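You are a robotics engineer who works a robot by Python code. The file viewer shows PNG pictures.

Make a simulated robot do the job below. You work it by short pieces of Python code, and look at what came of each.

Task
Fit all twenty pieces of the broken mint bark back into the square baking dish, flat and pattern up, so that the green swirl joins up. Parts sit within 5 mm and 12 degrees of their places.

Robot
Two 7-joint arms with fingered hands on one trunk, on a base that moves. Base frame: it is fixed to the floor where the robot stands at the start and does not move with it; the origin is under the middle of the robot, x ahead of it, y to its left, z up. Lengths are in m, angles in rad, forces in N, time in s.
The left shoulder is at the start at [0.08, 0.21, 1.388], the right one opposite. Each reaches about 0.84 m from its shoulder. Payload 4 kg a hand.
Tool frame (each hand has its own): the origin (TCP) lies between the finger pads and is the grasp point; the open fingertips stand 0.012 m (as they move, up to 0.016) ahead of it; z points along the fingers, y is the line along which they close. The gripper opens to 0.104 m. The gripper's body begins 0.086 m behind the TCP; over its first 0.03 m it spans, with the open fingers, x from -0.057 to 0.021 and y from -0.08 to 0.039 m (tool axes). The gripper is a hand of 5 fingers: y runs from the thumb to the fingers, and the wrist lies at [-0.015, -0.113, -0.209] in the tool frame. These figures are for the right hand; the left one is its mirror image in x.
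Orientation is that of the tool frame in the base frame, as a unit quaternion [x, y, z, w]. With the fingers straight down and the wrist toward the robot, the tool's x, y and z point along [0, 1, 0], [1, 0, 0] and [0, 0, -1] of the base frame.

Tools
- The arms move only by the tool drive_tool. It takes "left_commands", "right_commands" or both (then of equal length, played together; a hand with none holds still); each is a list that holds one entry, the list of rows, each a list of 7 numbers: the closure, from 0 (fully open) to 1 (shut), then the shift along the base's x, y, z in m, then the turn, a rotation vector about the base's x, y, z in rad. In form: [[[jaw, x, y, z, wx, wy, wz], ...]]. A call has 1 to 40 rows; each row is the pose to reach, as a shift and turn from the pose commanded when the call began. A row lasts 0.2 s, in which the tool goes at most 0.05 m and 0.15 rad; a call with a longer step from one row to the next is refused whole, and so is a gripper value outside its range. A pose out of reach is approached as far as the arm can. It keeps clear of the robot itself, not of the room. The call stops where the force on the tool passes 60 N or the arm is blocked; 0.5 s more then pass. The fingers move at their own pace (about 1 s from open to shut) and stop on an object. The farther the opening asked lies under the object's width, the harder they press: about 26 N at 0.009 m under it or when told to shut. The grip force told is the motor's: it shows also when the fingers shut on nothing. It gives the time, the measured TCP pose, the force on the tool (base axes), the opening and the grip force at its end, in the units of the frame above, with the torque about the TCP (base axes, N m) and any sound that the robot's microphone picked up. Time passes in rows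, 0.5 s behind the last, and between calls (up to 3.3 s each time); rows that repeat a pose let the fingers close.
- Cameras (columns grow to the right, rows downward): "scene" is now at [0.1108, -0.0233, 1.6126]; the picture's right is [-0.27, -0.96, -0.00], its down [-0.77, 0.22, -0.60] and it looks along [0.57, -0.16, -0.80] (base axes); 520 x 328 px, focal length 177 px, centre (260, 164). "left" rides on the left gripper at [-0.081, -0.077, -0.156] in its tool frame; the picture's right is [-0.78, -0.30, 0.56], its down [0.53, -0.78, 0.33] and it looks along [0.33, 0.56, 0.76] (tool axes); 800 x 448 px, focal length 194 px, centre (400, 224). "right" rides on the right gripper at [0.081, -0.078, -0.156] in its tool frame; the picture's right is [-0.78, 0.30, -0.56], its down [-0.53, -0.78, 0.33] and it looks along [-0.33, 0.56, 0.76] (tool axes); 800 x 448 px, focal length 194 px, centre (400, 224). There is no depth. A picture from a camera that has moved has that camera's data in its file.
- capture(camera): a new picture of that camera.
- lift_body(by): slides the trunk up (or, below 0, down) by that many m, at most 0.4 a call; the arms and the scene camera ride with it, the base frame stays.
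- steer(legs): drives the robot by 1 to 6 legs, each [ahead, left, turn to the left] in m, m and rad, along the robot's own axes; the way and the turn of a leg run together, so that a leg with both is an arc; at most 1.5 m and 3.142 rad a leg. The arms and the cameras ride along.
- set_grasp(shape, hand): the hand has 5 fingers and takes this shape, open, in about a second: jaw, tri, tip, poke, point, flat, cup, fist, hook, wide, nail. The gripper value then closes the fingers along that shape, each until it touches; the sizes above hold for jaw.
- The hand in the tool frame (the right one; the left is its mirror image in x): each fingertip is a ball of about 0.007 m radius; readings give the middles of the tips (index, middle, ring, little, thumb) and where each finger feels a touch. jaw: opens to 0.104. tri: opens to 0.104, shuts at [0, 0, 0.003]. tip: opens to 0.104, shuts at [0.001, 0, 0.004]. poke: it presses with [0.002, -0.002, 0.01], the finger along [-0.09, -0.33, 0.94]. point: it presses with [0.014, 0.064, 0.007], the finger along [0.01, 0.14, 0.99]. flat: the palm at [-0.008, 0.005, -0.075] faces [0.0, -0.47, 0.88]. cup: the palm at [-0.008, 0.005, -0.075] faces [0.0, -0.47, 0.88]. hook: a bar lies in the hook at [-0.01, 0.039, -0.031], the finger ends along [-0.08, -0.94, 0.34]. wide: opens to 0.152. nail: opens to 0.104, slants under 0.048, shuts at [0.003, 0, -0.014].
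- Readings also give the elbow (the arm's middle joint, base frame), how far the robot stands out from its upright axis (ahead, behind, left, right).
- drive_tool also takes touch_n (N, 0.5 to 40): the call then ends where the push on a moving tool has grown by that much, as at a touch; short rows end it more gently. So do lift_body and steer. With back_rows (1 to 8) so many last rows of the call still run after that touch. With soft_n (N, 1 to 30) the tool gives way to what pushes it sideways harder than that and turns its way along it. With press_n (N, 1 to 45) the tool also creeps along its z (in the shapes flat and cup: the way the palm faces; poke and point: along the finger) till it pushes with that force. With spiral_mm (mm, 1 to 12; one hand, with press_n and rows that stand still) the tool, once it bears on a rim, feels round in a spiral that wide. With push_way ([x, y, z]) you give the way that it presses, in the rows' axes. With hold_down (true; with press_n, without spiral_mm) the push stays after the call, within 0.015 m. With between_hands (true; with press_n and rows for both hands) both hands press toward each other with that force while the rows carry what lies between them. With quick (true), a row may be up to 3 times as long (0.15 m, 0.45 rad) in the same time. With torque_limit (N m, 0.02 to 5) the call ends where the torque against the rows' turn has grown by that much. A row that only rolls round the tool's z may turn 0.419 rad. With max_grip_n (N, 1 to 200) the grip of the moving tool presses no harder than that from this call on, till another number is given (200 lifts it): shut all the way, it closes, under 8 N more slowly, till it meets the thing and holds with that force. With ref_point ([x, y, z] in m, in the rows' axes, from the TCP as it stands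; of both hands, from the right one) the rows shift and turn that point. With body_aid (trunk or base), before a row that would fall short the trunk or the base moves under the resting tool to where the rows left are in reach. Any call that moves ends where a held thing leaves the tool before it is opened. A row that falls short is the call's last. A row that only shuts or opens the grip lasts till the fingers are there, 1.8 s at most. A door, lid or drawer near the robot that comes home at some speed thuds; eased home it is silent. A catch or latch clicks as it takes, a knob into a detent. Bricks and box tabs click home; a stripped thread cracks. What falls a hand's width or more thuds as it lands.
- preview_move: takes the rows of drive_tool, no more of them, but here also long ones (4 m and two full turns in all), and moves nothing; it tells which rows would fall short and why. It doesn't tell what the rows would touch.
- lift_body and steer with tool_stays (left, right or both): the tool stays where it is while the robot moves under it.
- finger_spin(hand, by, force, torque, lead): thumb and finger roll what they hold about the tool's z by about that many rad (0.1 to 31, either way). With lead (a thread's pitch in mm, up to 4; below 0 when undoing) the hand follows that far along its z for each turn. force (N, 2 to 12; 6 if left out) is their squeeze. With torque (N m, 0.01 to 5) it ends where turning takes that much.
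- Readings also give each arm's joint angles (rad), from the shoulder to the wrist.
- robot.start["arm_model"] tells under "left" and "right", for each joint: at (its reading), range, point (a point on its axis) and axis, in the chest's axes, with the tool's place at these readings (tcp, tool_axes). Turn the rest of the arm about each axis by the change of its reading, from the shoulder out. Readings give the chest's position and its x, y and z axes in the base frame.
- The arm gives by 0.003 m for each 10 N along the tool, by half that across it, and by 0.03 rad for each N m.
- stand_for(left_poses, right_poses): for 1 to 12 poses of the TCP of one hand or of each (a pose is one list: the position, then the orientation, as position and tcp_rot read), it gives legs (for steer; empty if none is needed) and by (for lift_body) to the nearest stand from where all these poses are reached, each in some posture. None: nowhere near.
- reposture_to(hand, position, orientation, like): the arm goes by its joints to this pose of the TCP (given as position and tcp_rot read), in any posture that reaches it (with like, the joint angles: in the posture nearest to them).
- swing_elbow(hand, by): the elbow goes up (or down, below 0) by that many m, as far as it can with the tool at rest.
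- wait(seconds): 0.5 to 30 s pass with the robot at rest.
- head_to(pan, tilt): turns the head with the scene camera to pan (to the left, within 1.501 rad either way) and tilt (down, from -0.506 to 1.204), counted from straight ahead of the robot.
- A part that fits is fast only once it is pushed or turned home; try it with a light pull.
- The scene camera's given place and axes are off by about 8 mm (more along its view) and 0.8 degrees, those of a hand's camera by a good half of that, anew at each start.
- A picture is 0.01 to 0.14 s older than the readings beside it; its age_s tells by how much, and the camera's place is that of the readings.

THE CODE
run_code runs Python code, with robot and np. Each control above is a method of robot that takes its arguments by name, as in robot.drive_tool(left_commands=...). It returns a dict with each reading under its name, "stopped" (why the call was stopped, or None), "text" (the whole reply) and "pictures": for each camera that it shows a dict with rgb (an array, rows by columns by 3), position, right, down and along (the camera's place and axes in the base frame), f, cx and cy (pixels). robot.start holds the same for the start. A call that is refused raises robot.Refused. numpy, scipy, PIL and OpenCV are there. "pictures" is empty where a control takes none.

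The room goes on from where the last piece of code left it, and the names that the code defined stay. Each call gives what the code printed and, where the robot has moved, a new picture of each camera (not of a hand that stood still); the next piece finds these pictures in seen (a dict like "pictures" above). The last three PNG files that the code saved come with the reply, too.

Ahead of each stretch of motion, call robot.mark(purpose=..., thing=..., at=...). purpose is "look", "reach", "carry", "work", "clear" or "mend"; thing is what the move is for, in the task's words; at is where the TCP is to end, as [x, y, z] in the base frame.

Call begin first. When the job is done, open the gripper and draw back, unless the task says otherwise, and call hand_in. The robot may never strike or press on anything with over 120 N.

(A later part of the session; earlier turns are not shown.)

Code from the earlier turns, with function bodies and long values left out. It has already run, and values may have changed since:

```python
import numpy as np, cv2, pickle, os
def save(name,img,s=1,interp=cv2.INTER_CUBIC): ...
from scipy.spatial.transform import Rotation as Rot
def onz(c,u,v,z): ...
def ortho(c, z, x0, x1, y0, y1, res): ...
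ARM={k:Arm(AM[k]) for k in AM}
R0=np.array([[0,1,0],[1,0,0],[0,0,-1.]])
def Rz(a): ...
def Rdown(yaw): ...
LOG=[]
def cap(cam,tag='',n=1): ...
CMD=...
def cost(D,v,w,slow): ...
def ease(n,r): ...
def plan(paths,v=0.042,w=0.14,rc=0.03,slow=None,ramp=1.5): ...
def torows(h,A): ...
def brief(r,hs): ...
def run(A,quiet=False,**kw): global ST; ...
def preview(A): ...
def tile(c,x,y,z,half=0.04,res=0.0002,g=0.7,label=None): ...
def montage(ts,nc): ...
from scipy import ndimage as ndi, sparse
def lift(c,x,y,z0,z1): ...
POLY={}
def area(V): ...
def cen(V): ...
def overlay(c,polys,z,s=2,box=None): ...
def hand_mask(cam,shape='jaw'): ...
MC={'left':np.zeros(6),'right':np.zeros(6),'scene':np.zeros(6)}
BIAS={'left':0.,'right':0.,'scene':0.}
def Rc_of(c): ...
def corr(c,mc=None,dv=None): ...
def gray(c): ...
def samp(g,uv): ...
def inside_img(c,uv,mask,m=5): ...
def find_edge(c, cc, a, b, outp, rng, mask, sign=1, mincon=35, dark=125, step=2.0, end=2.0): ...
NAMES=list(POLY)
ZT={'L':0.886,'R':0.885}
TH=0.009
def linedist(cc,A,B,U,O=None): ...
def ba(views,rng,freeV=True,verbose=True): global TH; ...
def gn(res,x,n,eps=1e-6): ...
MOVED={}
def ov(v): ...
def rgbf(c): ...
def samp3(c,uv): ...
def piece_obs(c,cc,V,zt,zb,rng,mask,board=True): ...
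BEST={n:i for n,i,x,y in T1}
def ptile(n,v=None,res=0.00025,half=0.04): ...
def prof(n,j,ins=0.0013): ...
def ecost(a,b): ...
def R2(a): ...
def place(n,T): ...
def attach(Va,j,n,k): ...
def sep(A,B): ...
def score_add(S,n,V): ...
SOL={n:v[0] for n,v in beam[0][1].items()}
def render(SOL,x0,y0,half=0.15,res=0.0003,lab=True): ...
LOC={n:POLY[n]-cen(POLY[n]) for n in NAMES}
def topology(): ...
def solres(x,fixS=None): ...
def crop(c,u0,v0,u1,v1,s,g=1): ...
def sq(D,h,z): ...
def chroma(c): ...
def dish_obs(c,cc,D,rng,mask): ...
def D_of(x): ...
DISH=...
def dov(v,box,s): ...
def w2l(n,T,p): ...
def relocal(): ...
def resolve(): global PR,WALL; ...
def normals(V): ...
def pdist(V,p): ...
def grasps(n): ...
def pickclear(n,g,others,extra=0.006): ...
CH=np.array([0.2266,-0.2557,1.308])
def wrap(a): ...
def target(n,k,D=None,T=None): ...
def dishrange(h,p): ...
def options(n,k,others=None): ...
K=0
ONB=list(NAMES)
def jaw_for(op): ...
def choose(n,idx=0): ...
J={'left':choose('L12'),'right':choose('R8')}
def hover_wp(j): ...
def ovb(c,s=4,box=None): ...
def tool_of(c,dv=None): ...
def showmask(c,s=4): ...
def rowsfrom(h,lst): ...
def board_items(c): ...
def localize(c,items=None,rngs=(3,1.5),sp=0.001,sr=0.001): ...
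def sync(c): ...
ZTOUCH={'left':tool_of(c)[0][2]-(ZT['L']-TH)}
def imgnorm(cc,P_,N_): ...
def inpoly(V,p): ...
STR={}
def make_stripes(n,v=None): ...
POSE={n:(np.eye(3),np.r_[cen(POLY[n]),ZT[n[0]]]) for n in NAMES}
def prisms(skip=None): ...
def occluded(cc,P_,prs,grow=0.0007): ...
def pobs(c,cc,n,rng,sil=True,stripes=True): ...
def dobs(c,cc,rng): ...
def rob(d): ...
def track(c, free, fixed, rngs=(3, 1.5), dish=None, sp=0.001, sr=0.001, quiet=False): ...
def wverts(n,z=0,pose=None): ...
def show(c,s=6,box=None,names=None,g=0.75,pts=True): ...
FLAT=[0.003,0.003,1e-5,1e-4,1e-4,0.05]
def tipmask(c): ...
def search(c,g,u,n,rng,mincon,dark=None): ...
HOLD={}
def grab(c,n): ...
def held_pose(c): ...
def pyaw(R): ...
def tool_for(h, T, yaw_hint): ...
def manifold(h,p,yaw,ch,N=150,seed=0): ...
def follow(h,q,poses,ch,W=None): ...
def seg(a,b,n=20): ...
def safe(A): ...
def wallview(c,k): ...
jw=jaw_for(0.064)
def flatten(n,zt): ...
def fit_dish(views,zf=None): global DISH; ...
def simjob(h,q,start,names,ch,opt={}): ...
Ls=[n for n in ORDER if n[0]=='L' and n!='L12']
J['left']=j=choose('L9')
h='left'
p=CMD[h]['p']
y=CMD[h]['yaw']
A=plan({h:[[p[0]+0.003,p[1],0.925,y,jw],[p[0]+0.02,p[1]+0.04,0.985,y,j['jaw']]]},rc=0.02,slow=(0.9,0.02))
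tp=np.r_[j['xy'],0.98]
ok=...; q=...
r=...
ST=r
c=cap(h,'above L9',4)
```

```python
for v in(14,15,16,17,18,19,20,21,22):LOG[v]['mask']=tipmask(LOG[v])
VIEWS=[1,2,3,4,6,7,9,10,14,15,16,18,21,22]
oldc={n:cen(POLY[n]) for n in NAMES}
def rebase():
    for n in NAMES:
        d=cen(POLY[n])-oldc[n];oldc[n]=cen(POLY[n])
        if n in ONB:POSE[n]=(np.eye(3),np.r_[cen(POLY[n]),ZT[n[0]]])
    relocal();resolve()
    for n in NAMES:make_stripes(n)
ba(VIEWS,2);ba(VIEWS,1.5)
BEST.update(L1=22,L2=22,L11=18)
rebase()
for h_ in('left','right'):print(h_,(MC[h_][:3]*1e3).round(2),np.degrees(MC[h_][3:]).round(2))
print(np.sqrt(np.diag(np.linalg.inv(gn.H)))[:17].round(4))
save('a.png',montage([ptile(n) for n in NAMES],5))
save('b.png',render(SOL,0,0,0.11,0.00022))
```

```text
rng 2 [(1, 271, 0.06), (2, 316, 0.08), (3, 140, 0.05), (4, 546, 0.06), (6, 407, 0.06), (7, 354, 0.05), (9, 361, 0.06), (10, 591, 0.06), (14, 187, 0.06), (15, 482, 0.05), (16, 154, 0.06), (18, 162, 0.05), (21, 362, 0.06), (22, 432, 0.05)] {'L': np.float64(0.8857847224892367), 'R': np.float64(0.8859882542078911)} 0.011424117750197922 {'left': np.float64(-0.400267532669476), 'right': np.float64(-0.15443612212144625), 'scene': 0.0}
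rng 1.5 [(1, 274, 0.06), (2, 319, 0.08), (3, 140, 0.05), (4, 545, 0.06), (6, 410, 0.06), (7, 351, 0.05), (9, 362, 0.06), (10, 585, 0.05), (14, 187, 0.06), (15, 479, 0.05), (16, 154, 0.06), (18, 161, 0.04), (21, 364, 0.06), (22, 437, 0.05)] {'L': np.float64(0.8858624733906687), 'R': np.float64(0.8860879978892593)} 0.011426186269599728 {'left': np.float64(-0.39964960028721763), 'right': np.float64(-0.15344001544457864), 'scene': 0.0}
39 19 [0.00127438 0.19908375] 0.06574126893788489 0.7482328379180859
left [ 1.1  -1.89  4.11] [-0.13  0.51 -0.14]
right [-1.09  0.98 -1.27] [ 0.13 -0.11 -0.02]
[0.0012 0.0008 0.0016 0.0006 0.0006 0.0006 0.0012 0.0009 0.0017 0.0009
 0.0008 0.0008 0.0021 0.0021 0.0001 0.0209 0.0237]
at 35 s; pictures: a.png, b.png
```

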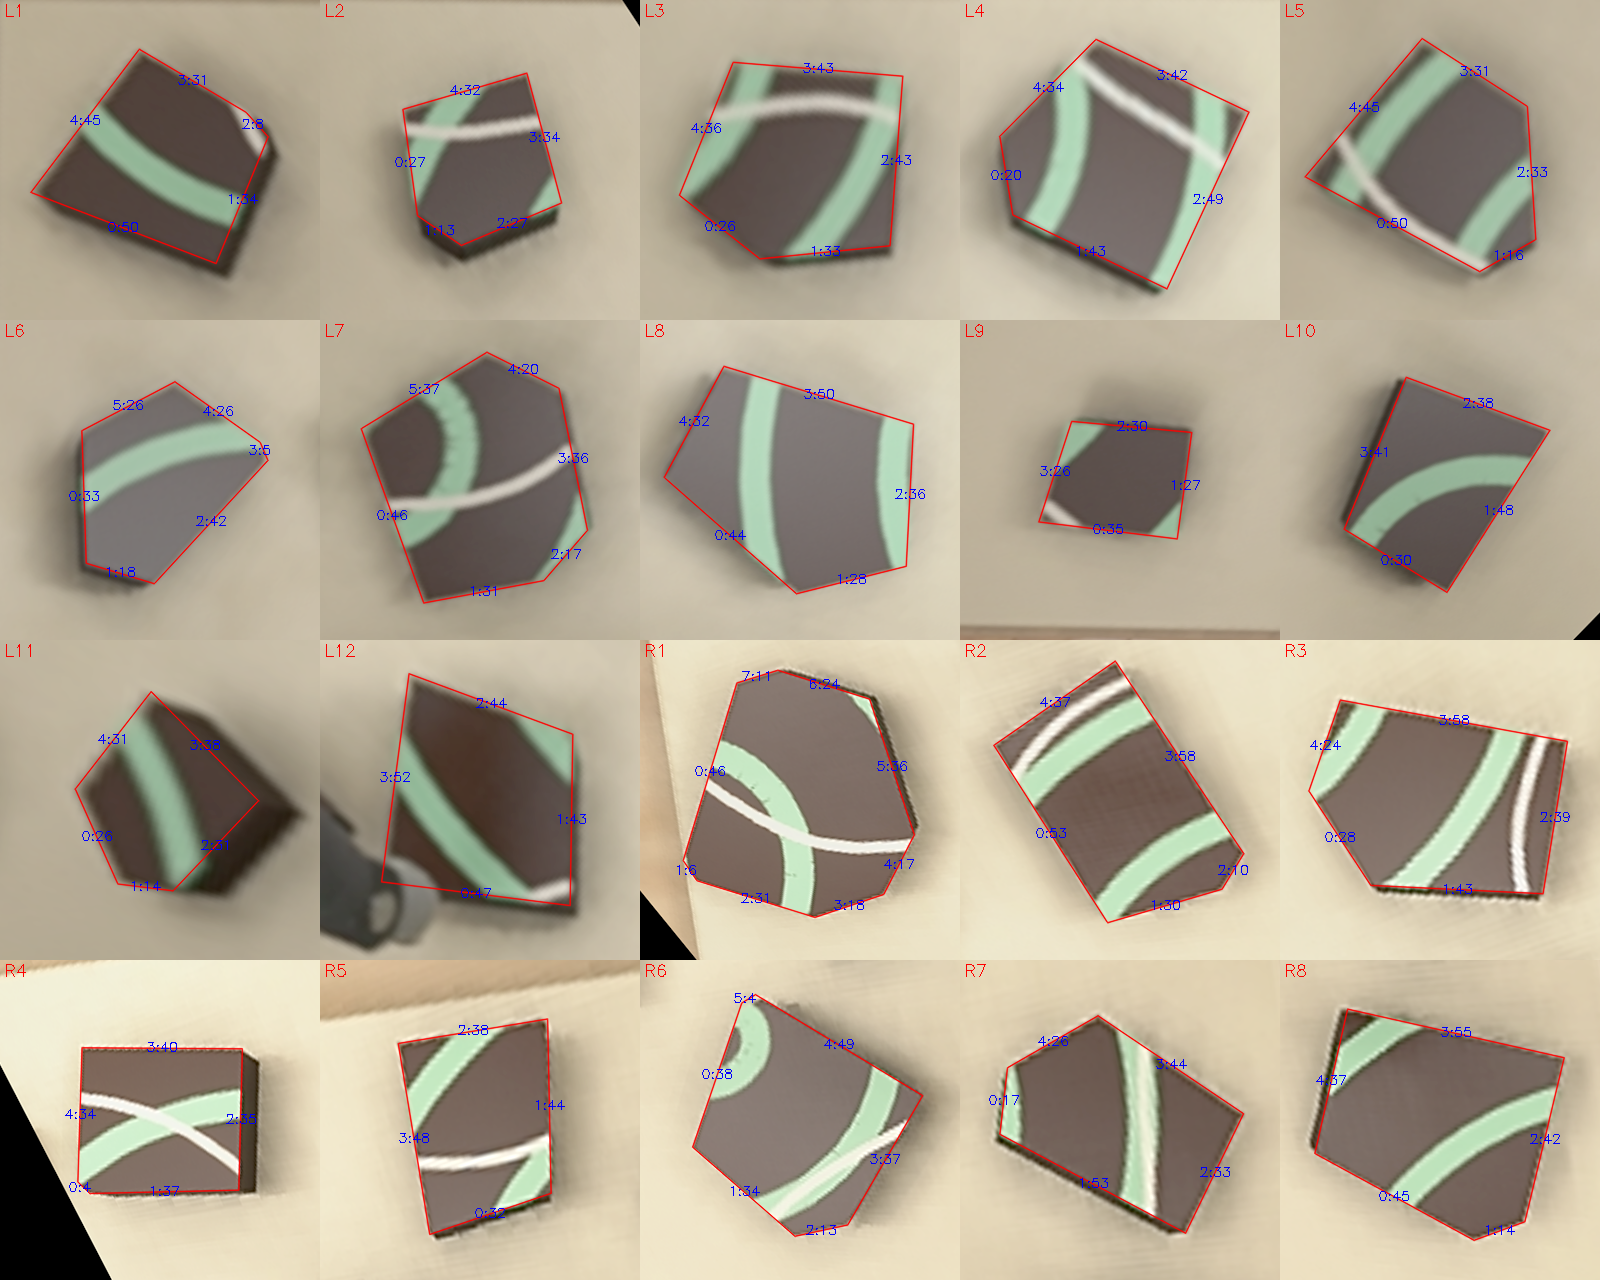

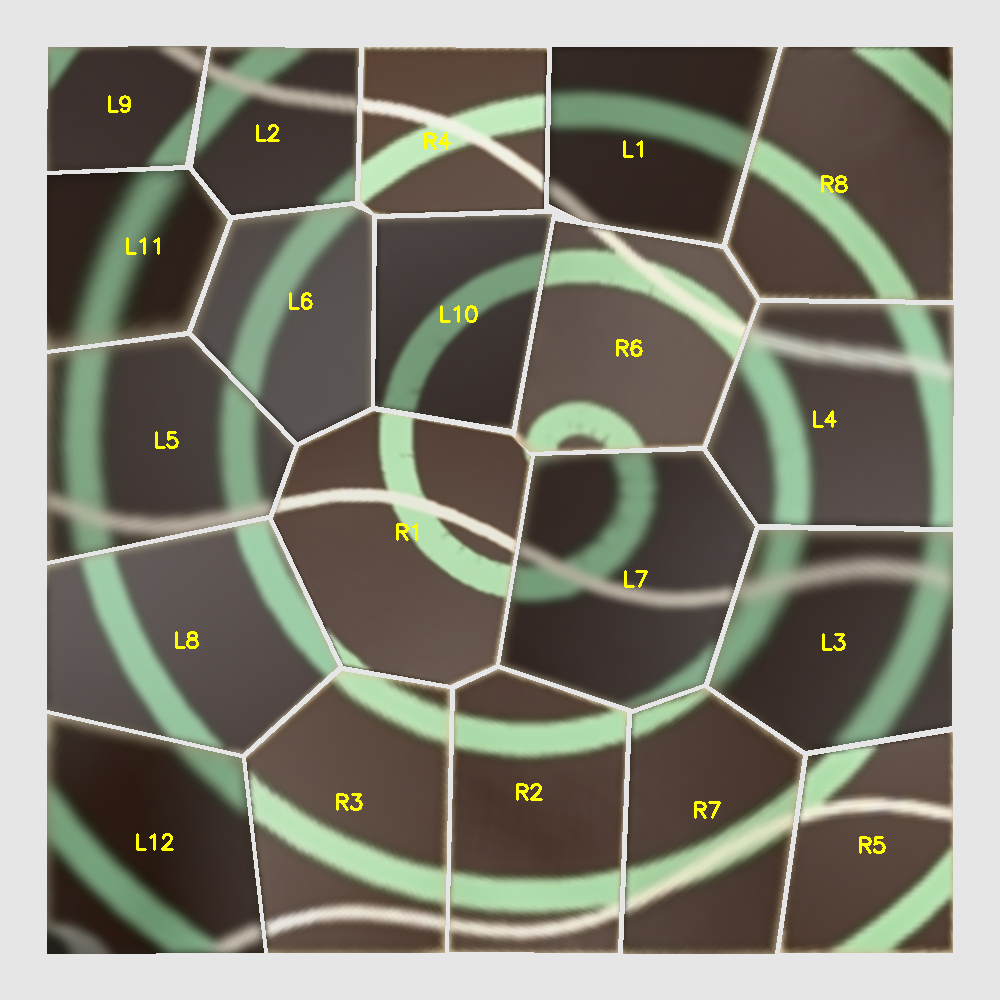

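```python
for v in(17,19,20):
    c=LOG[v];localize(c,[(POLY[n],ZT[n[0]],ZT[n[0]]-TH) for n in ONB])
fit_dish([1,2,3,4,6,7,14,16,17,18,19,20,21])
ZTOUCH['left']=tool_of(LOG[16])[0][2]-(ZT['L']-TH);print(ZTOUCH)
for v in(20,21):
    track(LOG[v],{'L12':[0.002,0.002,0.002,1e-4,1e-4,0.02]},ONB,dish=[1e-4,1e-4,1e-4]);print(POSE['L12'][1])
IND=['L12']  # in the dish
def zgrip(j,pr): return ZT[j['n'][0]]-TH+ZTOUCH[j['h']]+pr
def descend_wps(j,pr,zc=0.935):
    return [[*j['xy'],zc,j['y0'],j['jaw']],[*j['xy'],zgrip(j,pr),j['y0'],j['jaw']]]
def close_on(j,pr,N=6):
    h,n=j['h'],j['n']
    c=cap(h,'at '+n,3);track(c,{},ONB,quiet=True);sync(c)
    tg=np.r_[POSE[n][1][:2]+R2(pyaw(POSE[n][0]))@j['g']['mid'],(POSE[n][1][2]-TH+ZTOUCH[h]+pr)];y=CMD[h]['yaw'];d=tg-CMD[h]['p']
    print('   off grasp mm',(d*1e3).round(1))
    if np.linalg.norm(d[:2])<0.001:tg[:2]=CMD[h]['p'][:2]
    rows=[[*tg,y,1]]
    if np.linalg.norm(tg-CMD[h]['p'])>0.0003: rows=[[*tg,y,jaw_for(j['g']['w']+0.006)]]+rows
    else: rows=[[*CMD[h]['p'],y,1]]
    r=run({h:np.array(rows)},max_grip_n=N);print('   tips',r[h+'_fingertips'][0],r[h+'_fingertips'][4])
    c=cap(h,'grip '+n,4);track(c,{n:FLAT},ONB+IND);sync(c);grab(c,n)
    print('   protrusion %.1f'%((tool_of(c)[0][2]-ZTOUCH[h]-POSE[n][1][2]+TH)*1e3))
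    MOVED.setdefault(n,ST['t']-1.0)
    if n in ONB:ONB.remove(n)
    if n in IND:IND.remove(n)
    return c
sync(LOG[22])
J['left']=j=choose('L9')
A=plan({h:descend_wps(j,0.0025)[1:]},slow=(0.885,0.008));safe(A)
robot.mark(purpose='reach',thing='corner piece of mint bark (L9)',at=[*map(float,A[h][-1,:3])])
r=run(A)
c=close_on(j,0.0025);save('a.png',show(c))
```

```text
{'c': array([ 0.64002, -0.26287]), 'yaw': np.float64(-0.01853), 'a': np.float64(0.09975), 'b': np.float64(0.10675), 'zf': np.float64(0.88282), 'zr': np.float64(0.8952)} {('left', 2): np.float64(0.52), ('left', 3): np.float64(-0.35), ('right', 2): np.float64(0.37), ('right', 3): np.float64(-0.15)} [6.000e-05 4.000e-05 4.100e-04 9.000e-05 9.000e-05 1.300e-04 1.200e-04
 7.319e-02 6.891e-02 6.281e-02 6.413e-02]
[(1, 225, 0.09), (2, 248, 0.09), (3, 136, 0.08), (4, 201, 0.11), (6, 3, 0.5), (7, 60, 0.08), (14, 112, 0.06), (16, 87, 0.13), (17, 92, 0.16), (18, 208, 0.18), (19, 180, 0.08), (20, 185, 0.09), (21, 311, 0.14)]
{'left': np.float64(0.009207529313791207)}
  view 20 dv [ 0.4 -0.6  0.7] [ 0.02 -0.09 -0.06] {'L12': (104, 0.06), 'L8': (5, 0.11), 'L10': (74, 0.08), 'L11': (114, 0.03), 'R1': (130, 0.16), 'R3': (28, 0.14), 'dish': (185, 0.08)}
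     L12 moved mm [ 0.31  0.11 -0.68] deg [ 0.   -0.    0.05]
[ 0.5931836  -0.19636137  0.89355815]
  view 21 dv [-1.   0.5  0.2] [-0.    0.02  0.  ] {'L12': (87, 0.07), 'L4': (14, 0.13), 'L5': (102, 0.16), 'L6': (104, 0.06), 'L7': (79, 0.09), 'L8': (21, 0.06), 'L9': (36, 0.17), 'L10': (121, 0.06), 'L11': (116, 0.05), 'R1': (183, 0.09), 'R2': (105, 0.16), 'R3': (196, 0.1), 'dish': (311, 0.14)}
     L12 moved mm [-0.28 -0.09  0.89] deg [ 0.   -0.   -0.01]
     dish moved [-0.1   0.06] -0.0
[ 0.59290134 -0.19645012  0.89444892]
   sync left [-0.19 -0.39  0.18] yaw -0.01 tilt [-0.32  0.3 ]
L9 edges (1, 3) wedge 10 w 32.3 yaw 77>-97 clear 25
L t 36.2 p [0.5463 0.1982 0.8865] err mm [ 0.5 -0.   0.4] yaw 77.4 (cmd 77.1) tilt [ 0.1 -0. ] F [-0.3, 0.0, 0.5] open 0.0446 grip 0.0 elb z 1.0077 stop: None
    ["left joints allow a turn about the tool's z of: [2.094, -2.967]"]
   sync left [ 0.55 -0.44 -0.17] yaw 0.27 tilt [0.11 0.12]
   off grasp mm [-0.6  0.4  0.2]
L t 37.7 p [0.5462 0.1983 0.8866] err mm [-0.2  0.5  0.6] yaw 77.4 (cmd 77.4) tilt [ 0.1 -0. ] F [0.7, 0.7, 0.1] open 0.0301 grip 6.0 elb z 1.0077 stop: None
    ['left_mean force: [0.14, 0.13, 0.08]', 'left_touch: [[0.0, 0.0159, 0.0046], -, -, -, [-0.0006, -0.0172, 0.0015]]', 'right_mean force: [-0.06, -0.09, 0.18]', "left joints allow a turn about the tool's z of: [2.094, -2.967]"]
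   tips [-0.0007, 0.0202, 0.0042] [0.0, -0.0219, 0.0013]
  view 24 dv [-1.3 -2.4  0.7] [-0.03  0.    0.01] {'L9': (13, 0.05), 'L1': (137, 0.06), 'L2': (54, 0.14), 'L5': (137, 0.13), 'L6': (74, 0.17), 'L7': (45, 0.1), 'L10': (128, 0.07)}
     L9 moved mm [-0.16 -0.46 -0.  ] deg [-0.    0.   -1.19]
   sync left [-0.1  -0.04 -0.05] yaw -0.02 tilt [0.08 0.15]
   in hand [ 1.2 -0.   0.1]
   protrusion 2.3
at 38 s; pictures: scene, left, a.png
```

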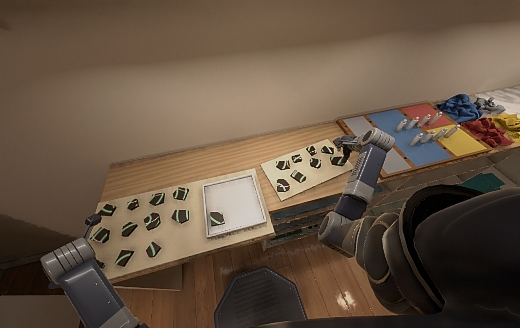

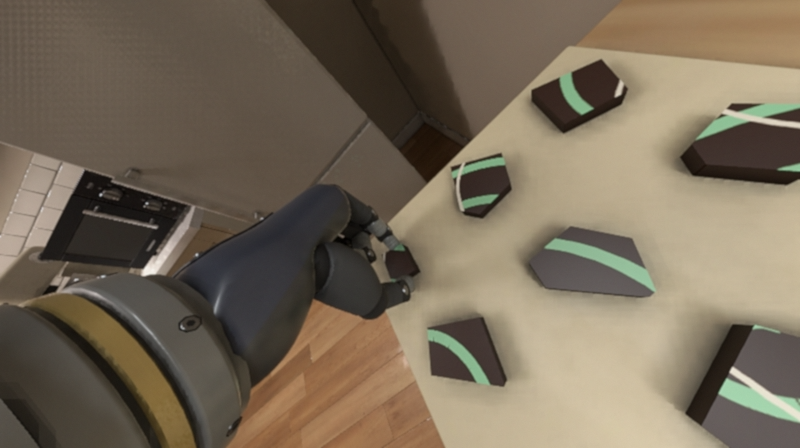

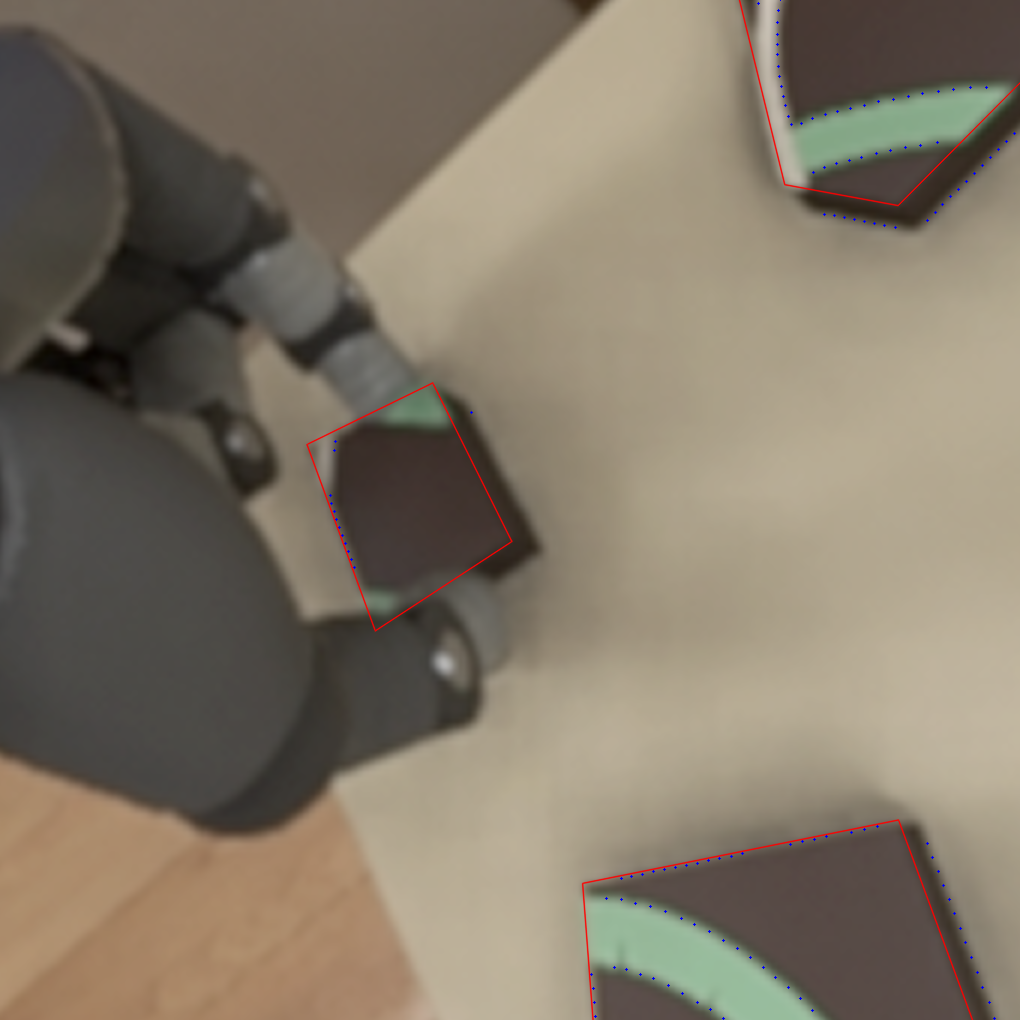

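```python
def _search(c,g,u,n,rng,mincon,dark=None):
    t=np.c_[-n[:,1],n[:,0]];o=np.arange(-rng-3,rng+3.01,0.25)
    Pf=np.mean([samp(g,u[:,None]+o[None,:,None]*n[:,None]+k*t[:,None]) for k in(-0.7,0,0.7)],0)
    G=ndi.gaussian_filter1d(Pf,2,axis=1,order=1);G[:,:12]=-1;G[:,-12:]=-1;k=G.argmax(1);i=np.arange(len(u))
    ok=(k>12)&(k<len(o)-13);k=np.clip(k,13,len(o)-14)
    gm,g0,gp=G[i,k-1],G[i,k],G[i,k+1];d=o[k]+0.25*np.clip(0.5*(gm-gp)/np.minimum(gm-2*g0+gp,-1e-9),-1,1)
    lo=Pf[i,k-8];hi=Pf[i,k+8];ok&=hi-lo>(mincon*0.6 if mincon>=30 else mincon)
    if dark is not None: ok&=np.maximum(lo,Pf[i,k-11])<np.minimum(dark,0.7*hi)
    return u+d[:,None]*n,ok
_inp=inpoly
def make_stripes(n,v=None):
    c=LOG[BEST[n] if v is None else v];cc=corr(c);c0=cen(POLY[n]);res=0.0003;half=0.042;z=ZT[n[0]]
    im=ortho(cc,z,c0[0]-half,c0[0]+half,c0[1]-half,c0[1]+half,res).astype(np.float32)@np.array([0.3,0.5,0.2],np.float32)
    im=cv2.GaussianBlur(im,(0,0),1.5);N=im.shape[0];ii,jj=np.mgrid[:N,:N];pl=np.c_[half-(ii.ravel()+.5)*res,half-(jj.ravel()+.5)*res]
    ins=(inpoly(LOC[n],pl)<-0.001).reshape(N,N);lo,hi=np.percentile(im[ins],[40,98]);th=(lo+hi)/2
    cs,_=cv2.findContours((im>th).astype(np.uint8),cv2.RETR_LIST,cv2.CHAIN_APPROX_NONE);q=np.vstack([k[::4,0] for k in cs])
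    gi=ndi.gaussian_filter(im,3,order=(1,0));gj=ndi.gaussian_filter(im,3,order=(0,1))
    p=np.c_[half-(q[:,1]+.5)*res,half-(q[:,0]+.5)*res];nn=-np.c_[gi[q[:,1],q[:,0]],gj[q[:,1],q[:,0]]];nn/=np.linalg.norm(nn,axis=1)[:,None]+1e-9
    k=inpoly(LOC[n],p)<-0.002;p,nn=p[k],nn[k]
    u,ni=imgnorm(cc,np.c_[p+c0,np.full(len(p),z)],np.c_[nn,np.zeros(len(p))]);U,ok=search(c,gray(c),u,ni,1.5,30)
    if 'mask' in c: ok&=inside_img(c,U,c['mask'])
    U=U-BIAS[c['cam']]*ni
    STR[n]=(np.array([onz(cc,*x,z)[:2] for x in U[ok]])-c0,nn[ok])
for m in NAMES:make_stripes(m)
track(c,{'L9':FLAT},ONB);grab(c,'L9');cg=c
p=CMD[h]['p'];y=CMD[h]['yaw']
A=plan({h:[[p[0],p[1],p[2]+0.025,y,1]]},slow=(p[2],0.008));safe(A)
robot.mark(purpose='carry',thing='corner piece of mint bark (L9)',at=[*map(float,A[h][-1,:3])])
r=run(A);print(r['left_fingertips'])
c=cap(h,'lift L9',4);POSE['L9']=held_pose(c);track(c,{'L9':[0.001,0.001,0.001,0.05,0.05,0.03]},ONB);H0=HOLD[h];grab(c,'L9')
print(np.degrees(Rot.from_matrix(HOLD[h][1]@H0[1].T).as_rotvec()))
save('a.png',np.hstack([show(cg,5),show(c,5)]))
```

```text
view 24 dv [-1.3 -2.4  0.7] [-0.02  0.01  0.01] {'L9': (38, 0.05), 'L1': (151, 0.05), 'L2': (64, 0.13), 'L5': (160, 0.13), 'L6': (110, 0.16), 'L7': (53, 0.12), 'L10': (147, 0.07)}
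     L9 moved mm [-0.08  0.03 -0.  ] deg [-0.   -0.    0.46]
   in hand [ 1.3 -0.   0.1]
L t 38.9 p [0.5464 0.199  0.9113] err mm [0.1 1.2 0.4] yaw 77.4 (cmd 77.3) tilt [0.1 0.1] F [0.1, 0.4, -0.2] open 0.0301 grip 5.9 elb z 1.0096 stop: None
    ['left_touch: [[0.0004, 0.0146, 0.0042], -, -, -, [0.0, -0.0169, 0.0013]]', "left joints allow a turn about the tool's z of: [2.094, -3.142]"]
[[-0.0007, 0.0202, 0.0042], [0.009, -0.0025, -0.0586], [0.0246, -0.0039, -0.0668], [0.0367, -0.005, -0.0711], [0.0, -0.0227, 0.0013]]
  view 25 dv [ 0.1 -1.8 -1.2] [ 0.03 -0.03  0.08] {'L9': (41, 0.05), 'L1': (151, 0.04), 'L2': (98, 0.06), 'L5': (160, 0.1), 'L6': (109, 0.16), 'L7': (102, 0.11), 'L10': (146, 0.05)}
     L9 moved mm [-0.19 -1.65 -1.8 ] deg [-0.4  -0.18  0.18]
   in hand [1.6 0.  0.7]
[ 0.38858058 -0.23433439 -0.09937619]
at 39 s; pictures: scene, left, a.png
```

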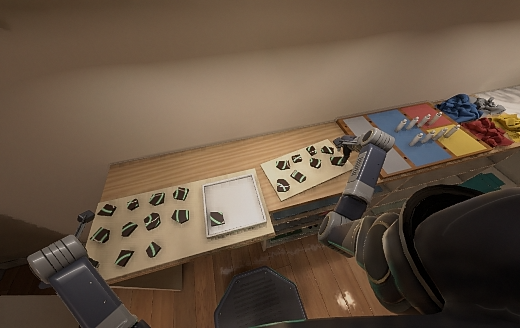

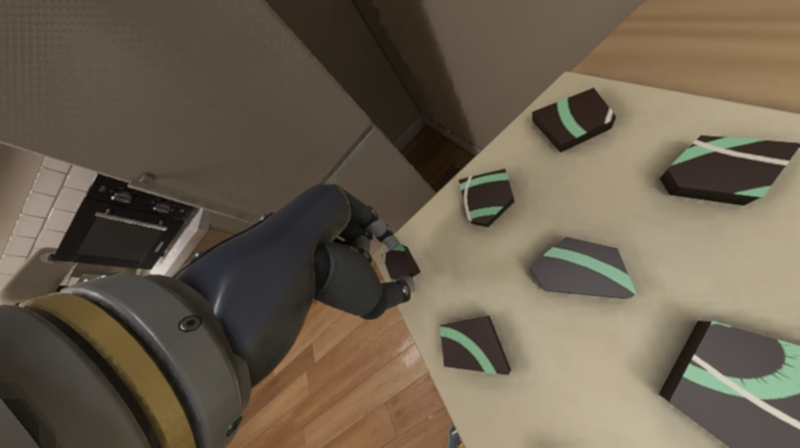

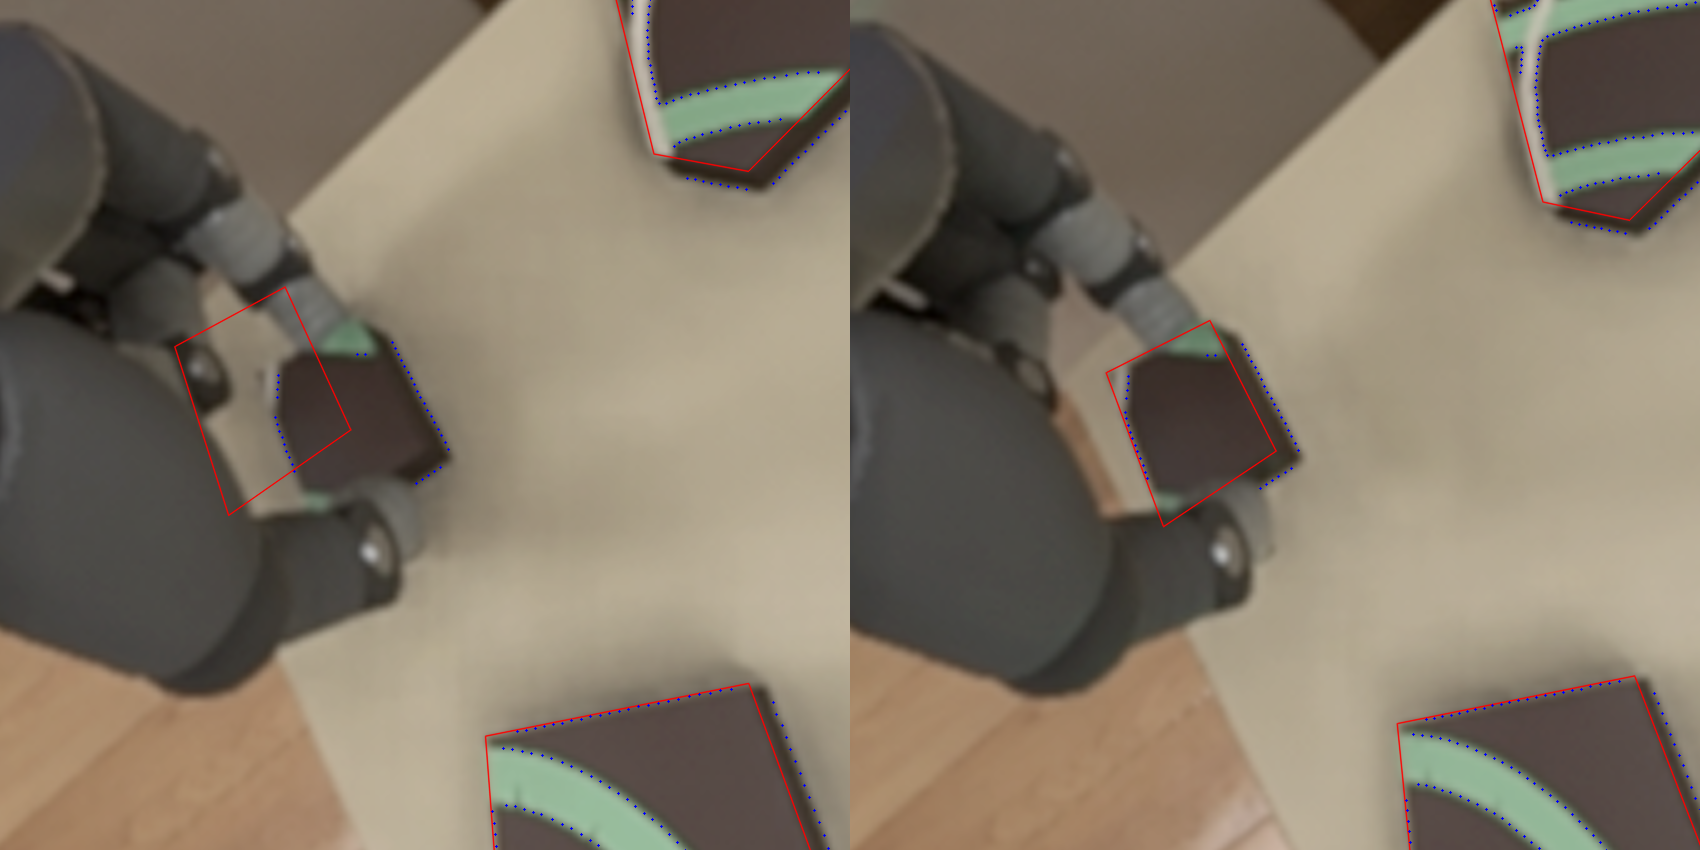

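```python
from scipy.optimize import minimize
AIN=0.1000
def planar(n): R,t=POSE[n];return np.r_[t[:2],pyaw(R)]
def gapfun(n,T0,others):
    # returns f(T)-> dict of gaps to walls and to pieces that lie in the dish
    V0=place(n,T0);items=[]
    for k in range(4):
        nn=R2(DISH['yaw']+k*np.pi/2)[:,0];d=AIN-(V0-DISH['c'])@nn
        if d.min()<0.008:items.append(('w%d'%k,'wall',nn,None))
    for m,Tm in others.items():
        W=place(m,Tm)
        if sep(V0,W)>0.006:continue
        Nw,Lw=normals(W);sw=((V0@Nw.T)-(W*Nw).sum(1)).min(0);Nv,Lv=normals(V0);sv=((W@Nv.T)-(V0*Nv).sum(1)).min(0)
        items.append((m,'theirs',sw.argmax(),W) if sw.max()>=sv.max() else (m,'mine',sv.argmax(),W))
    def f(T):
        V=place(n,T);out={}
        for nm,kind,a,W in items:
            if kind=='wall':out[nm]=AIN-(V-DISH['c'])@a
            elif kind=='theirs':out[nm]=(V-W[a])@normals(W)[0][a]
            else:out[nm]=(W-V[a])@normals(V)[0][a]
        return out
    return f
def gaps(n,T=None,names=None):
    T=planar(n) if T is None else T
    f=gapfun(n,T,{m:planar(m) for m in (IND if names is None else names) if m!=n});return {k:(np.sort(v)[:2]*1e3).round(1).tolist() for k,v in f(T).items()}
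SC=np.array([1e-3,1e-3,1e-3/0.02])
def solve_pose(n,Tw,gmin,others,wy=3.0,soft=0):
    # nearest pose to Tw that keeps gmin everywhere, or as much of it as the hole allows
    f=gapfun(n,target(n,K),others);g=lambda x:np.concatenate(list(f(Tw+x[:3]*SC).values())+[[1.]])*1e3
    s=minimize(lambda x:x[0]**2+x[1]**2+wy*x[2]**2-60*x[3],[0,0,0,-3],bounds=[(-8,8)]*3+[(-5,gmin*1e3)],constraints=[dict(type='ineq',fun=lambda x:g(x)-x[3])],method='SLSQP')
    return Tw+s.x[:3]*SC,s.x[3]
PUSH={'L12':(-1,1),'L9':(1,1),'R8':(1,-1),'R5':(-1,-1),'L11':(1,1),'L8':(-1,1),'L5':(0,1),'R3':(-1,1),'R7':(-1,-1),'R2':(-1,0),'L2':(1,1),'L1':(1,-1),'R4':(1,0),'L4':(1,-1),'L3':(0,-1),'R6':(1,-1),'L6':(1,1),'R1':(-1,1),'L7':(-1,-1),'L10':(0,0)}
def aims(n,gfin=0.0002,gins=0.0012):
    others={m:planar(m) for m in IND if m!=n};T=target(n,K);d=R2(DISH['yaw'])@np.array(PUSH[n],float)
    Tf,gf=solve_pose(n,T+np.r_[d*0.002,0],gfin,others,wy=30);Ti,gi=solve_pose(n,Tf,gins,others,wy=10)
    return Ti,Tf,gi,gf
def look(h,tag,held=None,free=(),n=4,dish=(0.0004,0.0004,0.001),rngs=(2.5,1.5),hs=(0.0007,0.0007,0.0005,0.03,0.03,0.02),fs=0.0003):
    c=cap(h,tag,n);c['mask']=tipmask(c)
    if held:POSE[held]=held_pose(c)
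    track(c,{},ONB+[m for m in IND if m not in free],rngs=(3,),dish=[1e-4,1e-4,1e-4],quiet=True)
    fr={m:[0.0015,0.0015,1e-5,1e-4,1e-4,0.04] for m in free}
    for m in IND:
        if m not in fr:fr[m]=[fs,fs,1e-5,1e-4,1e-4,fs/0.03]
    if held:POSE[held]=held_pose(c);fr[held]=list(hs)
    track(c,fr,ONB,rngs=rngs,dish=list(dish));sync(c)
    if held:
        H0=HOLD[h];grab(c,held);print('   turned in hand',np.degrees(Rot.from_matrix(HOLD[h][1]@H0[1].T).as_rotvec()).round(1),'tilt',np.degrees(POSE[held][0][:2,2]).round(1))
    return c
def zpiece(h,zb):
    # tool height at which the held piece's lowest corner is at zb
    n,Rh,th=HOLD[h];low=(np.c_[LOC[n],np.full(len(LOC[n]),-TH)]@(R0@Rh).T+R0@th)[:,2].min();return zb-low
def carry(j,zc=0.932,via=None):
    h,n=j['h'],j['n'];Ti,Tf,gi,gf=aims(n);xy,y1=tool_for(h,Ti,j['y1']);p=CMD[h]['p'];y0=CMD[h]['yaw'];zh=zpiece(h,DISH['zr']+0.004)
    W=([[p[0],p[1],zc,y0,1]] if p[2]<zc-0.012 else [])+(via or [])+[[*xy,zc,y1,1],[*xy,zh,y1,1]]
    A=plan({h:W},rc=0.025,slow=(0.89,0.008));safe(A)
    robot.mark(purpose='carry',thing='piece of mint bark (%s)'%n,at=[*map(float,xy),float(zh-0.008)])
    r=run(A);print('   elbow',r[h+'_elbow'],r[h+'_joint angles'])
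    return look(h,'over '+n,held=n)
ZD=0.8940;flatten('L12',ZD)
c=look(h,'lift L9',held='L9')
IND=['L12']
print(aims('L9'))
c=carry(j)
save('a.png',show(c));save('b.png',show(c,2,(0,0,800,448)))
```

```text
view 26 dv [ 0.1 -1.8 -1.2] [ 0.03 -0.03  0.08] {'L9': (40, 0.04), 'L1': (151, 0.04), 'L2': (98, 0.07), 'L5': (161, 0.09), 'L6': (109, 0.16), 'L7': (101, 0.11), 'L10': (145, 0.05)}
     L9 moved mm [-0.06  0.05 -0.13] deg [0.12 0.05 0.03]
   sync left [-0.15 -0.35 -0.51] yaw -0.01 tilt [0.14 0.19]
   in hand [1.7 0.1 0.8]
   turned in hand [-0.1  0.1 -0. ] tilt [-0.2  0.3]
(array([ 0.72728401, -0.18185362, -3.03172378]), array([ 0.7282833 , -0.18085745, -3.03069308]), np.float64(1.2), np.float64(0.19999999917146616))
L t 44.5 p [ 0.7263 -0.1809  0.912 ] err mm [0.7 0.7 0.4] yaw -95.7 (cmd -95.8) tilt [-0.1  0.1] F [-0.6, 0.1, -0.7] open 0.0301 grip 6.0 elb z 1.0511 stop: None
    ['left_touch: [[-0.0001, 0.0148, 0.004], -, -, -, [0.001, -0.0172, 0.0024]]', "left joints allow a turn about the tool's z of: [1.745, -4.363]"]
   elbow [0.4579, -0.0668, 1.0511] [-0.117, 0.613, 0.106, 1.138, 0.593, -1.763, -1.531]
  view 27 dv [ 0.7 -0.5  1.1] [ 0.13  0.04 -0.01] {'L12': (155, 0.08), 'L9': (40, 0.09), 'L4': (189, 0.15), 'L8': (171, 0.12), 'R1': (178, 0.13), 'R2': (126, 0.1), 'R3': (143, 0.09), 'R4': (106, 0.2), 'R5': (57, 0.34), 'R6': (96, 0.11), 'R7': (66, 0.09), 'R8': (111, 0.1), 'dish': (267, 0.11)}
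     L12 moved mm [ 0.18 -0.11 -0.  ] deg [-0.    0.   -0.05]
     L9 moved mm [-0.04  0.02 -0.2 ] deg [-0.87 -0.72 -0.  ]
     dish moved [-0.   -0.66] 0.05
   sync left [1.41 0.42 0.62] yaw 0.00 tilt [-0.15  0.11]
   in hand [1.6 0.1 1.1]
   turned in hand [-0.8  0.9  0. ] tilt [-0.5  0.3]
at 44 s; pictures: scene, left, a.png, b.png
```

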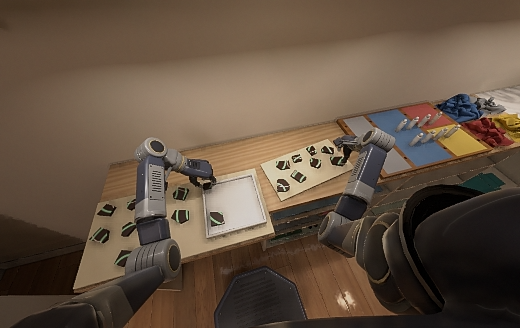

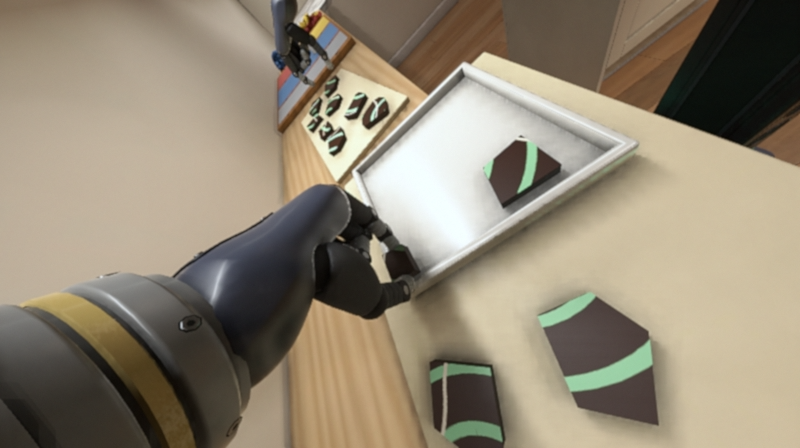

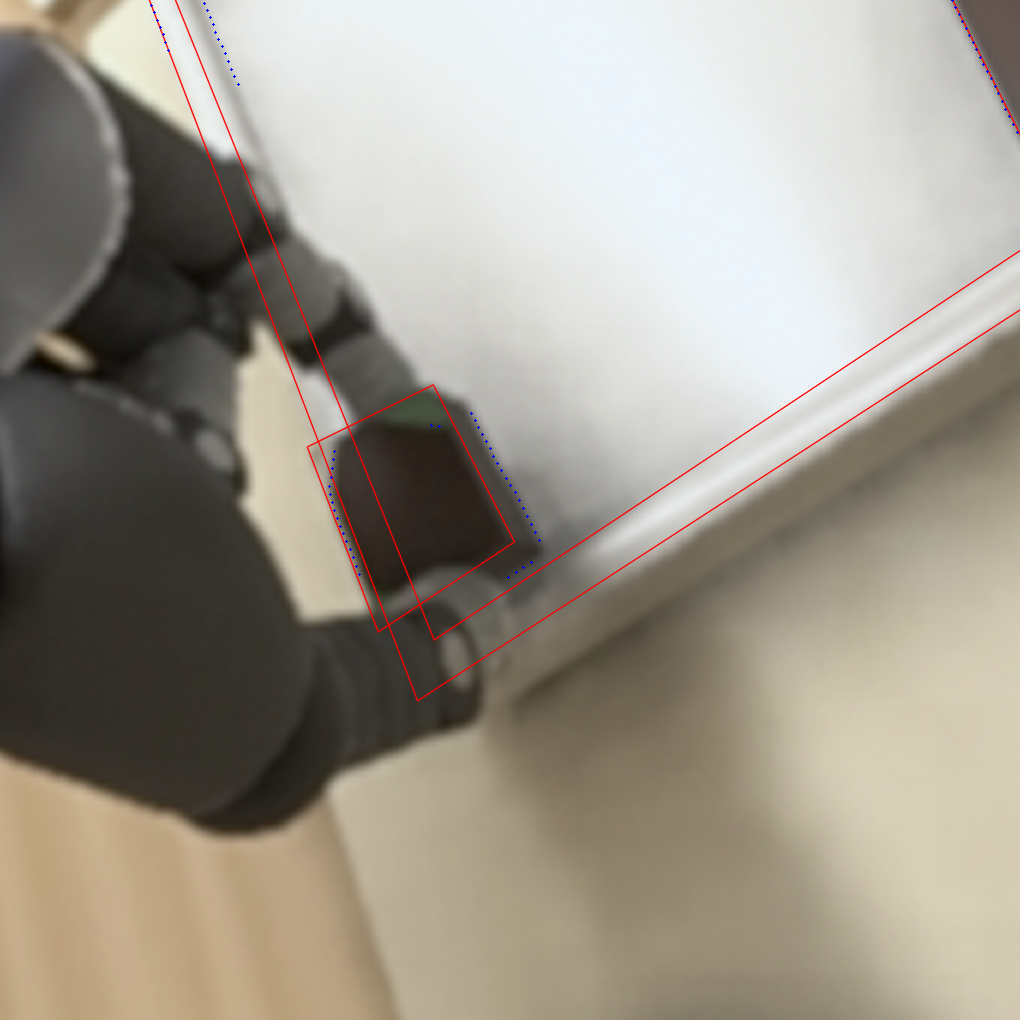

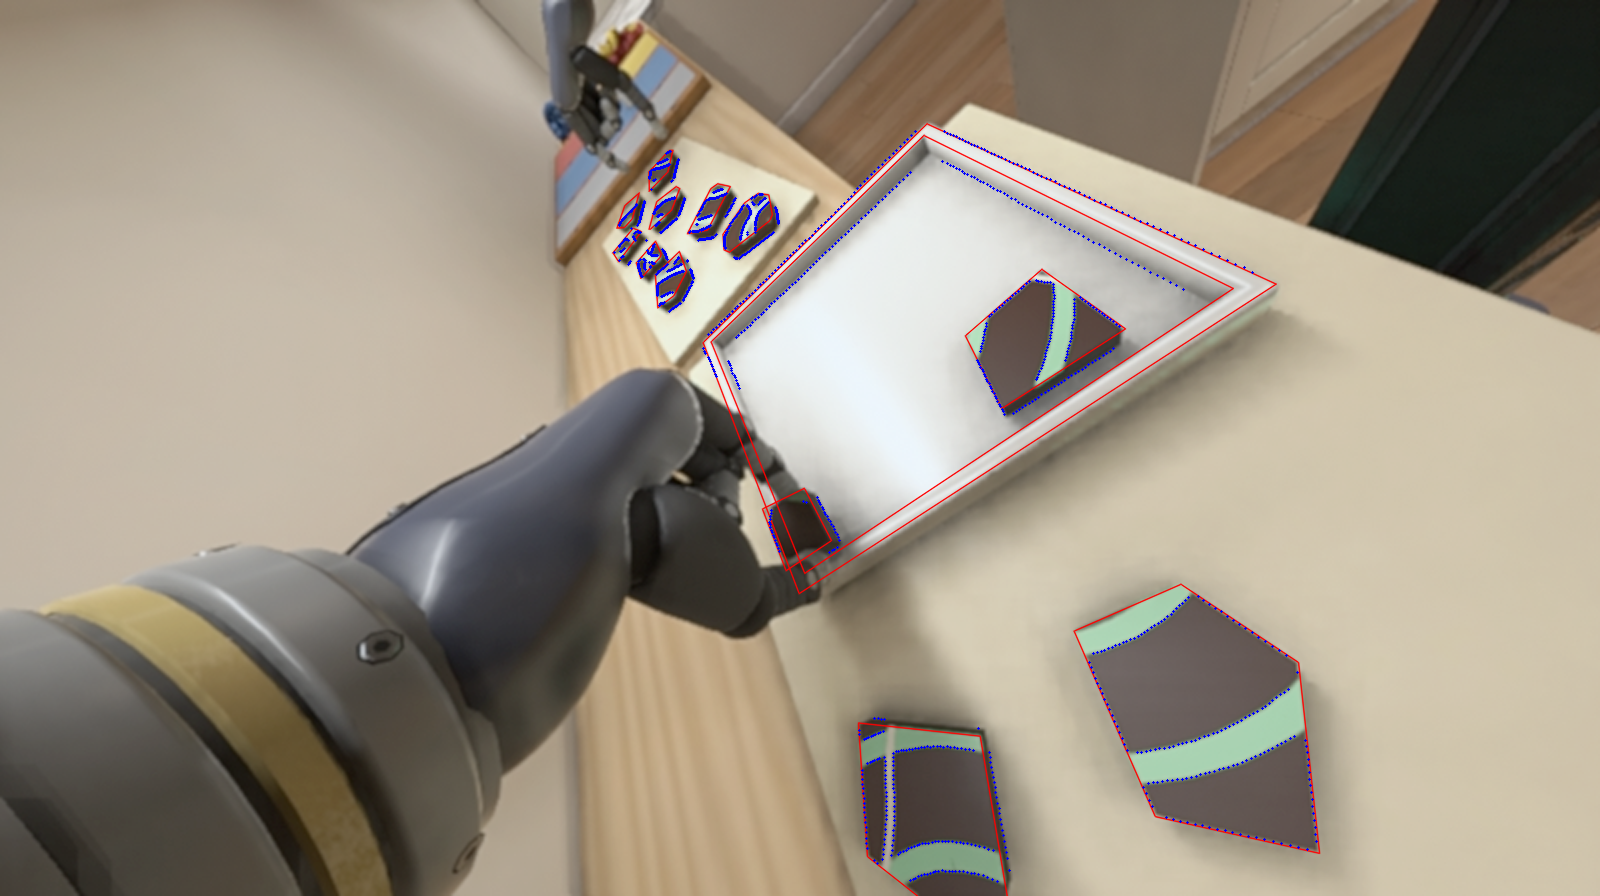

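```python
DVIEWS=[1,2,3,4,6,7,14,16,17,18,19,20,21,27]
fit_dish(DVIEWS)
_look=look
def look(h,tag,held=None,free=(),dish=(1e-4,1e-4,2e-4),**k): return _look(h,tag,held,free,dish=dish,**k)
c=look(h,'over L9',held='L9')
TIPUP={'left':(0.0,0.0012),'right':(0.0,0.0012)}
def zmin_tool(h,xy,y,w,margin=0.0003):
    # lowest tool height at which neither fingertip meets the rim or a piece, also while opening by 6 mm a side
    z=DISH['zf']+0.0005+ZTOUCH[h];d=np.array([np.cos(y),np.sin(y)]);who=[]
    for sg,up in zip((1,-1),TIPUP[h]):
        for off in np.arange(0.005,0.0135,0.002):
            q=xy+sg*d*(w/2+off);ql=np.abs((q-DISH['c'])@R2(DISH['yaw'])).max()
            obs=[(DISH['zr'],max(AIN-ql,ql-DISH['b'],0))]+[(POSE[m][1][2],max(0,pdist(place(m,planar(m)),q))) for m in IND]
            for zo,dist in obs:
                dist=max(0,dist-0.003)
                if dist<0.0075:z=max(z,zo+ZTOUCH[h]-up+margin-(0.0075-np.sqrt(0.0075**2-dist**2)))
    return z
def lower(j,gfin=0.0002,gins=0.0012,margin=0.0003,touch=4.0,Tf=None,Ti=None):
    h,n=j['h'],j['n'];Ti_,Tf_,gi,gf=aims(n,gfin,gins);Ti=Ti_ if Ti is None else Ti;Tf=Tf_ if Tf is None else Tf
    xi,yi=tool_for(h,Ti,CMD[h]['yaw']);xf,yf=tool_for(h,Tf,CMD[h]['yaw']);p=CMD[h]['p'];w=j['g']['w']
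    z=max(zmin_tool(h,xi,yi,w,margin),zmin_tool(h,xf,yf,w,margin),zpiece(h,DISH['zf']+0.0003));zr=zpiece(h,DISH['zr']+0.001)
    print('   clear in %.2f fin %.2f'%(gi,gf),'correction',((xi-p[:2])*1e3).round(1),'%.1f deg'%np.degrees(yi-CMD[h]['yaw']),'slide',((xf-xi)*1e3).round(1),'z %.4f'%z,'depth under tops %.1f'%((zpiece(h,ZD)-z)*1e3))
    rows=[]
    if np.linalg.norm(xi-p[:2])>0.002 or abs(yi-CMD[h]['yaw'])>0.04:rows.append([*xi,(p[2]+zr)/2,yi,1])
    rows+=[[*xi,max(zr,z),yi,1]]+[[*xi,zz,yi,1] for zz in np.linspace(max(zr,z),z,1+int(np.ceil((max(zr,z)-z)/0.0025)))[1:]]
    if np.linalg.norm(xf-xi)>0.0001:
        k=int(np.ceil(np.linalg.norm(xf-xi)/0.0012));rows+=[[*(xi+(xf-xi)*t),z,yi+(yf-yi)*t,1] for t in np.linspace(0,1,k+1)[1:]]
    A={h:np.array(rows)};safe(A)
    robot.mark(purpose='carry',thing='piece of mint bark (%s), into its place'%n,at=[*map(float,xf),float(z)])
    r=run(A,touch_n=touch)
    c=look(h,'in '+n,held=n);print('   gaps',gaps(n),'bottom %.4f'%wverts(n,-TH)[:,2].min())
    return c
c=lower(j,gfin=-0.0002);save('a.png',show(c))
```

```text
{'c': array([ 0.64   , -0.26289]), 'yaw': np.float64(-0.01837), 'a': np.float64(0.09964), 'b': np.float64(0.10663), 'zf': np.float64(0.88292), 'zr': np.float64(0.89527)} {('left', 2): np.float64(0.49), ('left', 3): np.float64(-0.39), ('right', 2): np.float64(0.35), ('right', 3): np.float64(-0.19)} [4.000e-05 4.000e-05 3.900e-04 9.000e-05 8.000e-05 1.200e-04 1.100e-04
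 7.267e-02 6.734e-02 6.159e-02 6.319e-02]
[(1, 225, 0.08), (2, 248, 0.1), (3, 136, 0.08), (4, 204, 0.11), (6, 3, 0.64), (7, 60, 0.15), (14, 112, 0.1), (16, 87, 0.14), (17, 92, 0.16), (18, 207, 0.17), (19, 179, 0.07), (20, 184, 0.07), (21, 311, 0.14), (27, 249, 0.21)]
  view 28 dv [ 0.7 -0.5  1.1] [ 0.13  0.03 -0.01] {'L12': (155, 0.08), 'L9': (40, 0.09), 'L4': (189, 0.15), 'L8': (171, 0.12), 'R1': (179, 0.13), 'R2': (126, 0.1), 'R3': (142, 0.09), 'R4': (105, 0.2), 'R5': (56, 0.34), 'R6': (96, 0.11), 'R7': (66, 0.09), 'R8': (111, 0.1), 'dish': (261, 0.14)}
     L12 moved mm [ 0.01  0.03 -0.  ] deg [ 0.    0.   -0.01]
     L9 moved mm [-0.01 -0.08 -0.18] deg [-0.37 -0.59 -0.08]
     dish moved [ 0.01 -0.12] 0.0
   sync left [-0.01  0.01 -0.02] yaw -0.00 tilt [-0.14  0.11]
   in hand [1.6 0.1 1.2]
   turned in hand [-0.3  0.6  0.1] tilt [-1.1  0.7]
   clear in 1.20 fin -0.20 correction [-1.2 -0.7] 0.1 deg slide [1.4 1.4] z 0.9036 depth under tops 3.6
L t 46.2 p [ 0.7259 -0.1802  0.9054] err mm [-1.3  0.3  1.8] yaw -95.6 (cmd -95.6) tilt [-0.2  0.1] F [-0.8, -0.5, 0.8] open 0.0304 grip 6.6 elb z 1.0453 stop: None
    ['left_touch: [[0.0002, 0.0162, 0.0044], -, -, -, [-0.0006, -0.0191, 0.0053]]', "left joints allow a turn about the tool's z of: [1.745, -4.363]"]
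  view 29 dv [ 0.4 -1.  -0.1] [ 0.04 -0.05 -0.06] {'L12': (155, 0.09), 'L9': (35, 0.05), 'L4': (186, 0.13), 'L8': (172, 0.12), 'R1': (175, 0.14), 'R2': (118, 0.09), 'R3': (151, 0.11), 'R4': (99, 0.17), 'R5': (53, 0.35), 'R6': (95, 0.07), 'R7': (68, 0.08), 'R8': (117, 0.13), 'dish': (264, 0.12)}
     L12 moved mm [-0.03 -0.04 -0.  ] deg [ 0.  0. -0.]
     L9 moved mm [-0.26 -0.42  0.15] deg [-0.07  0.28  1.07]
     dish moved [-0.01 -0.09] 0.0
   sync left [-0.17 -0.36  1.35] yaw -0.09 tilt [-0.07  0.17]
   in hand [1.4 0.6 1.1]
   turned in hand [-0.1 -0.3 -1.1] tilt [-0.9  0.6]
   gaps {'w0': [-0.2, 0.7], 'w1': [0.3, 0.6]} bottom 0.8920
at 46 s; pictures: scene, left, a.png
```

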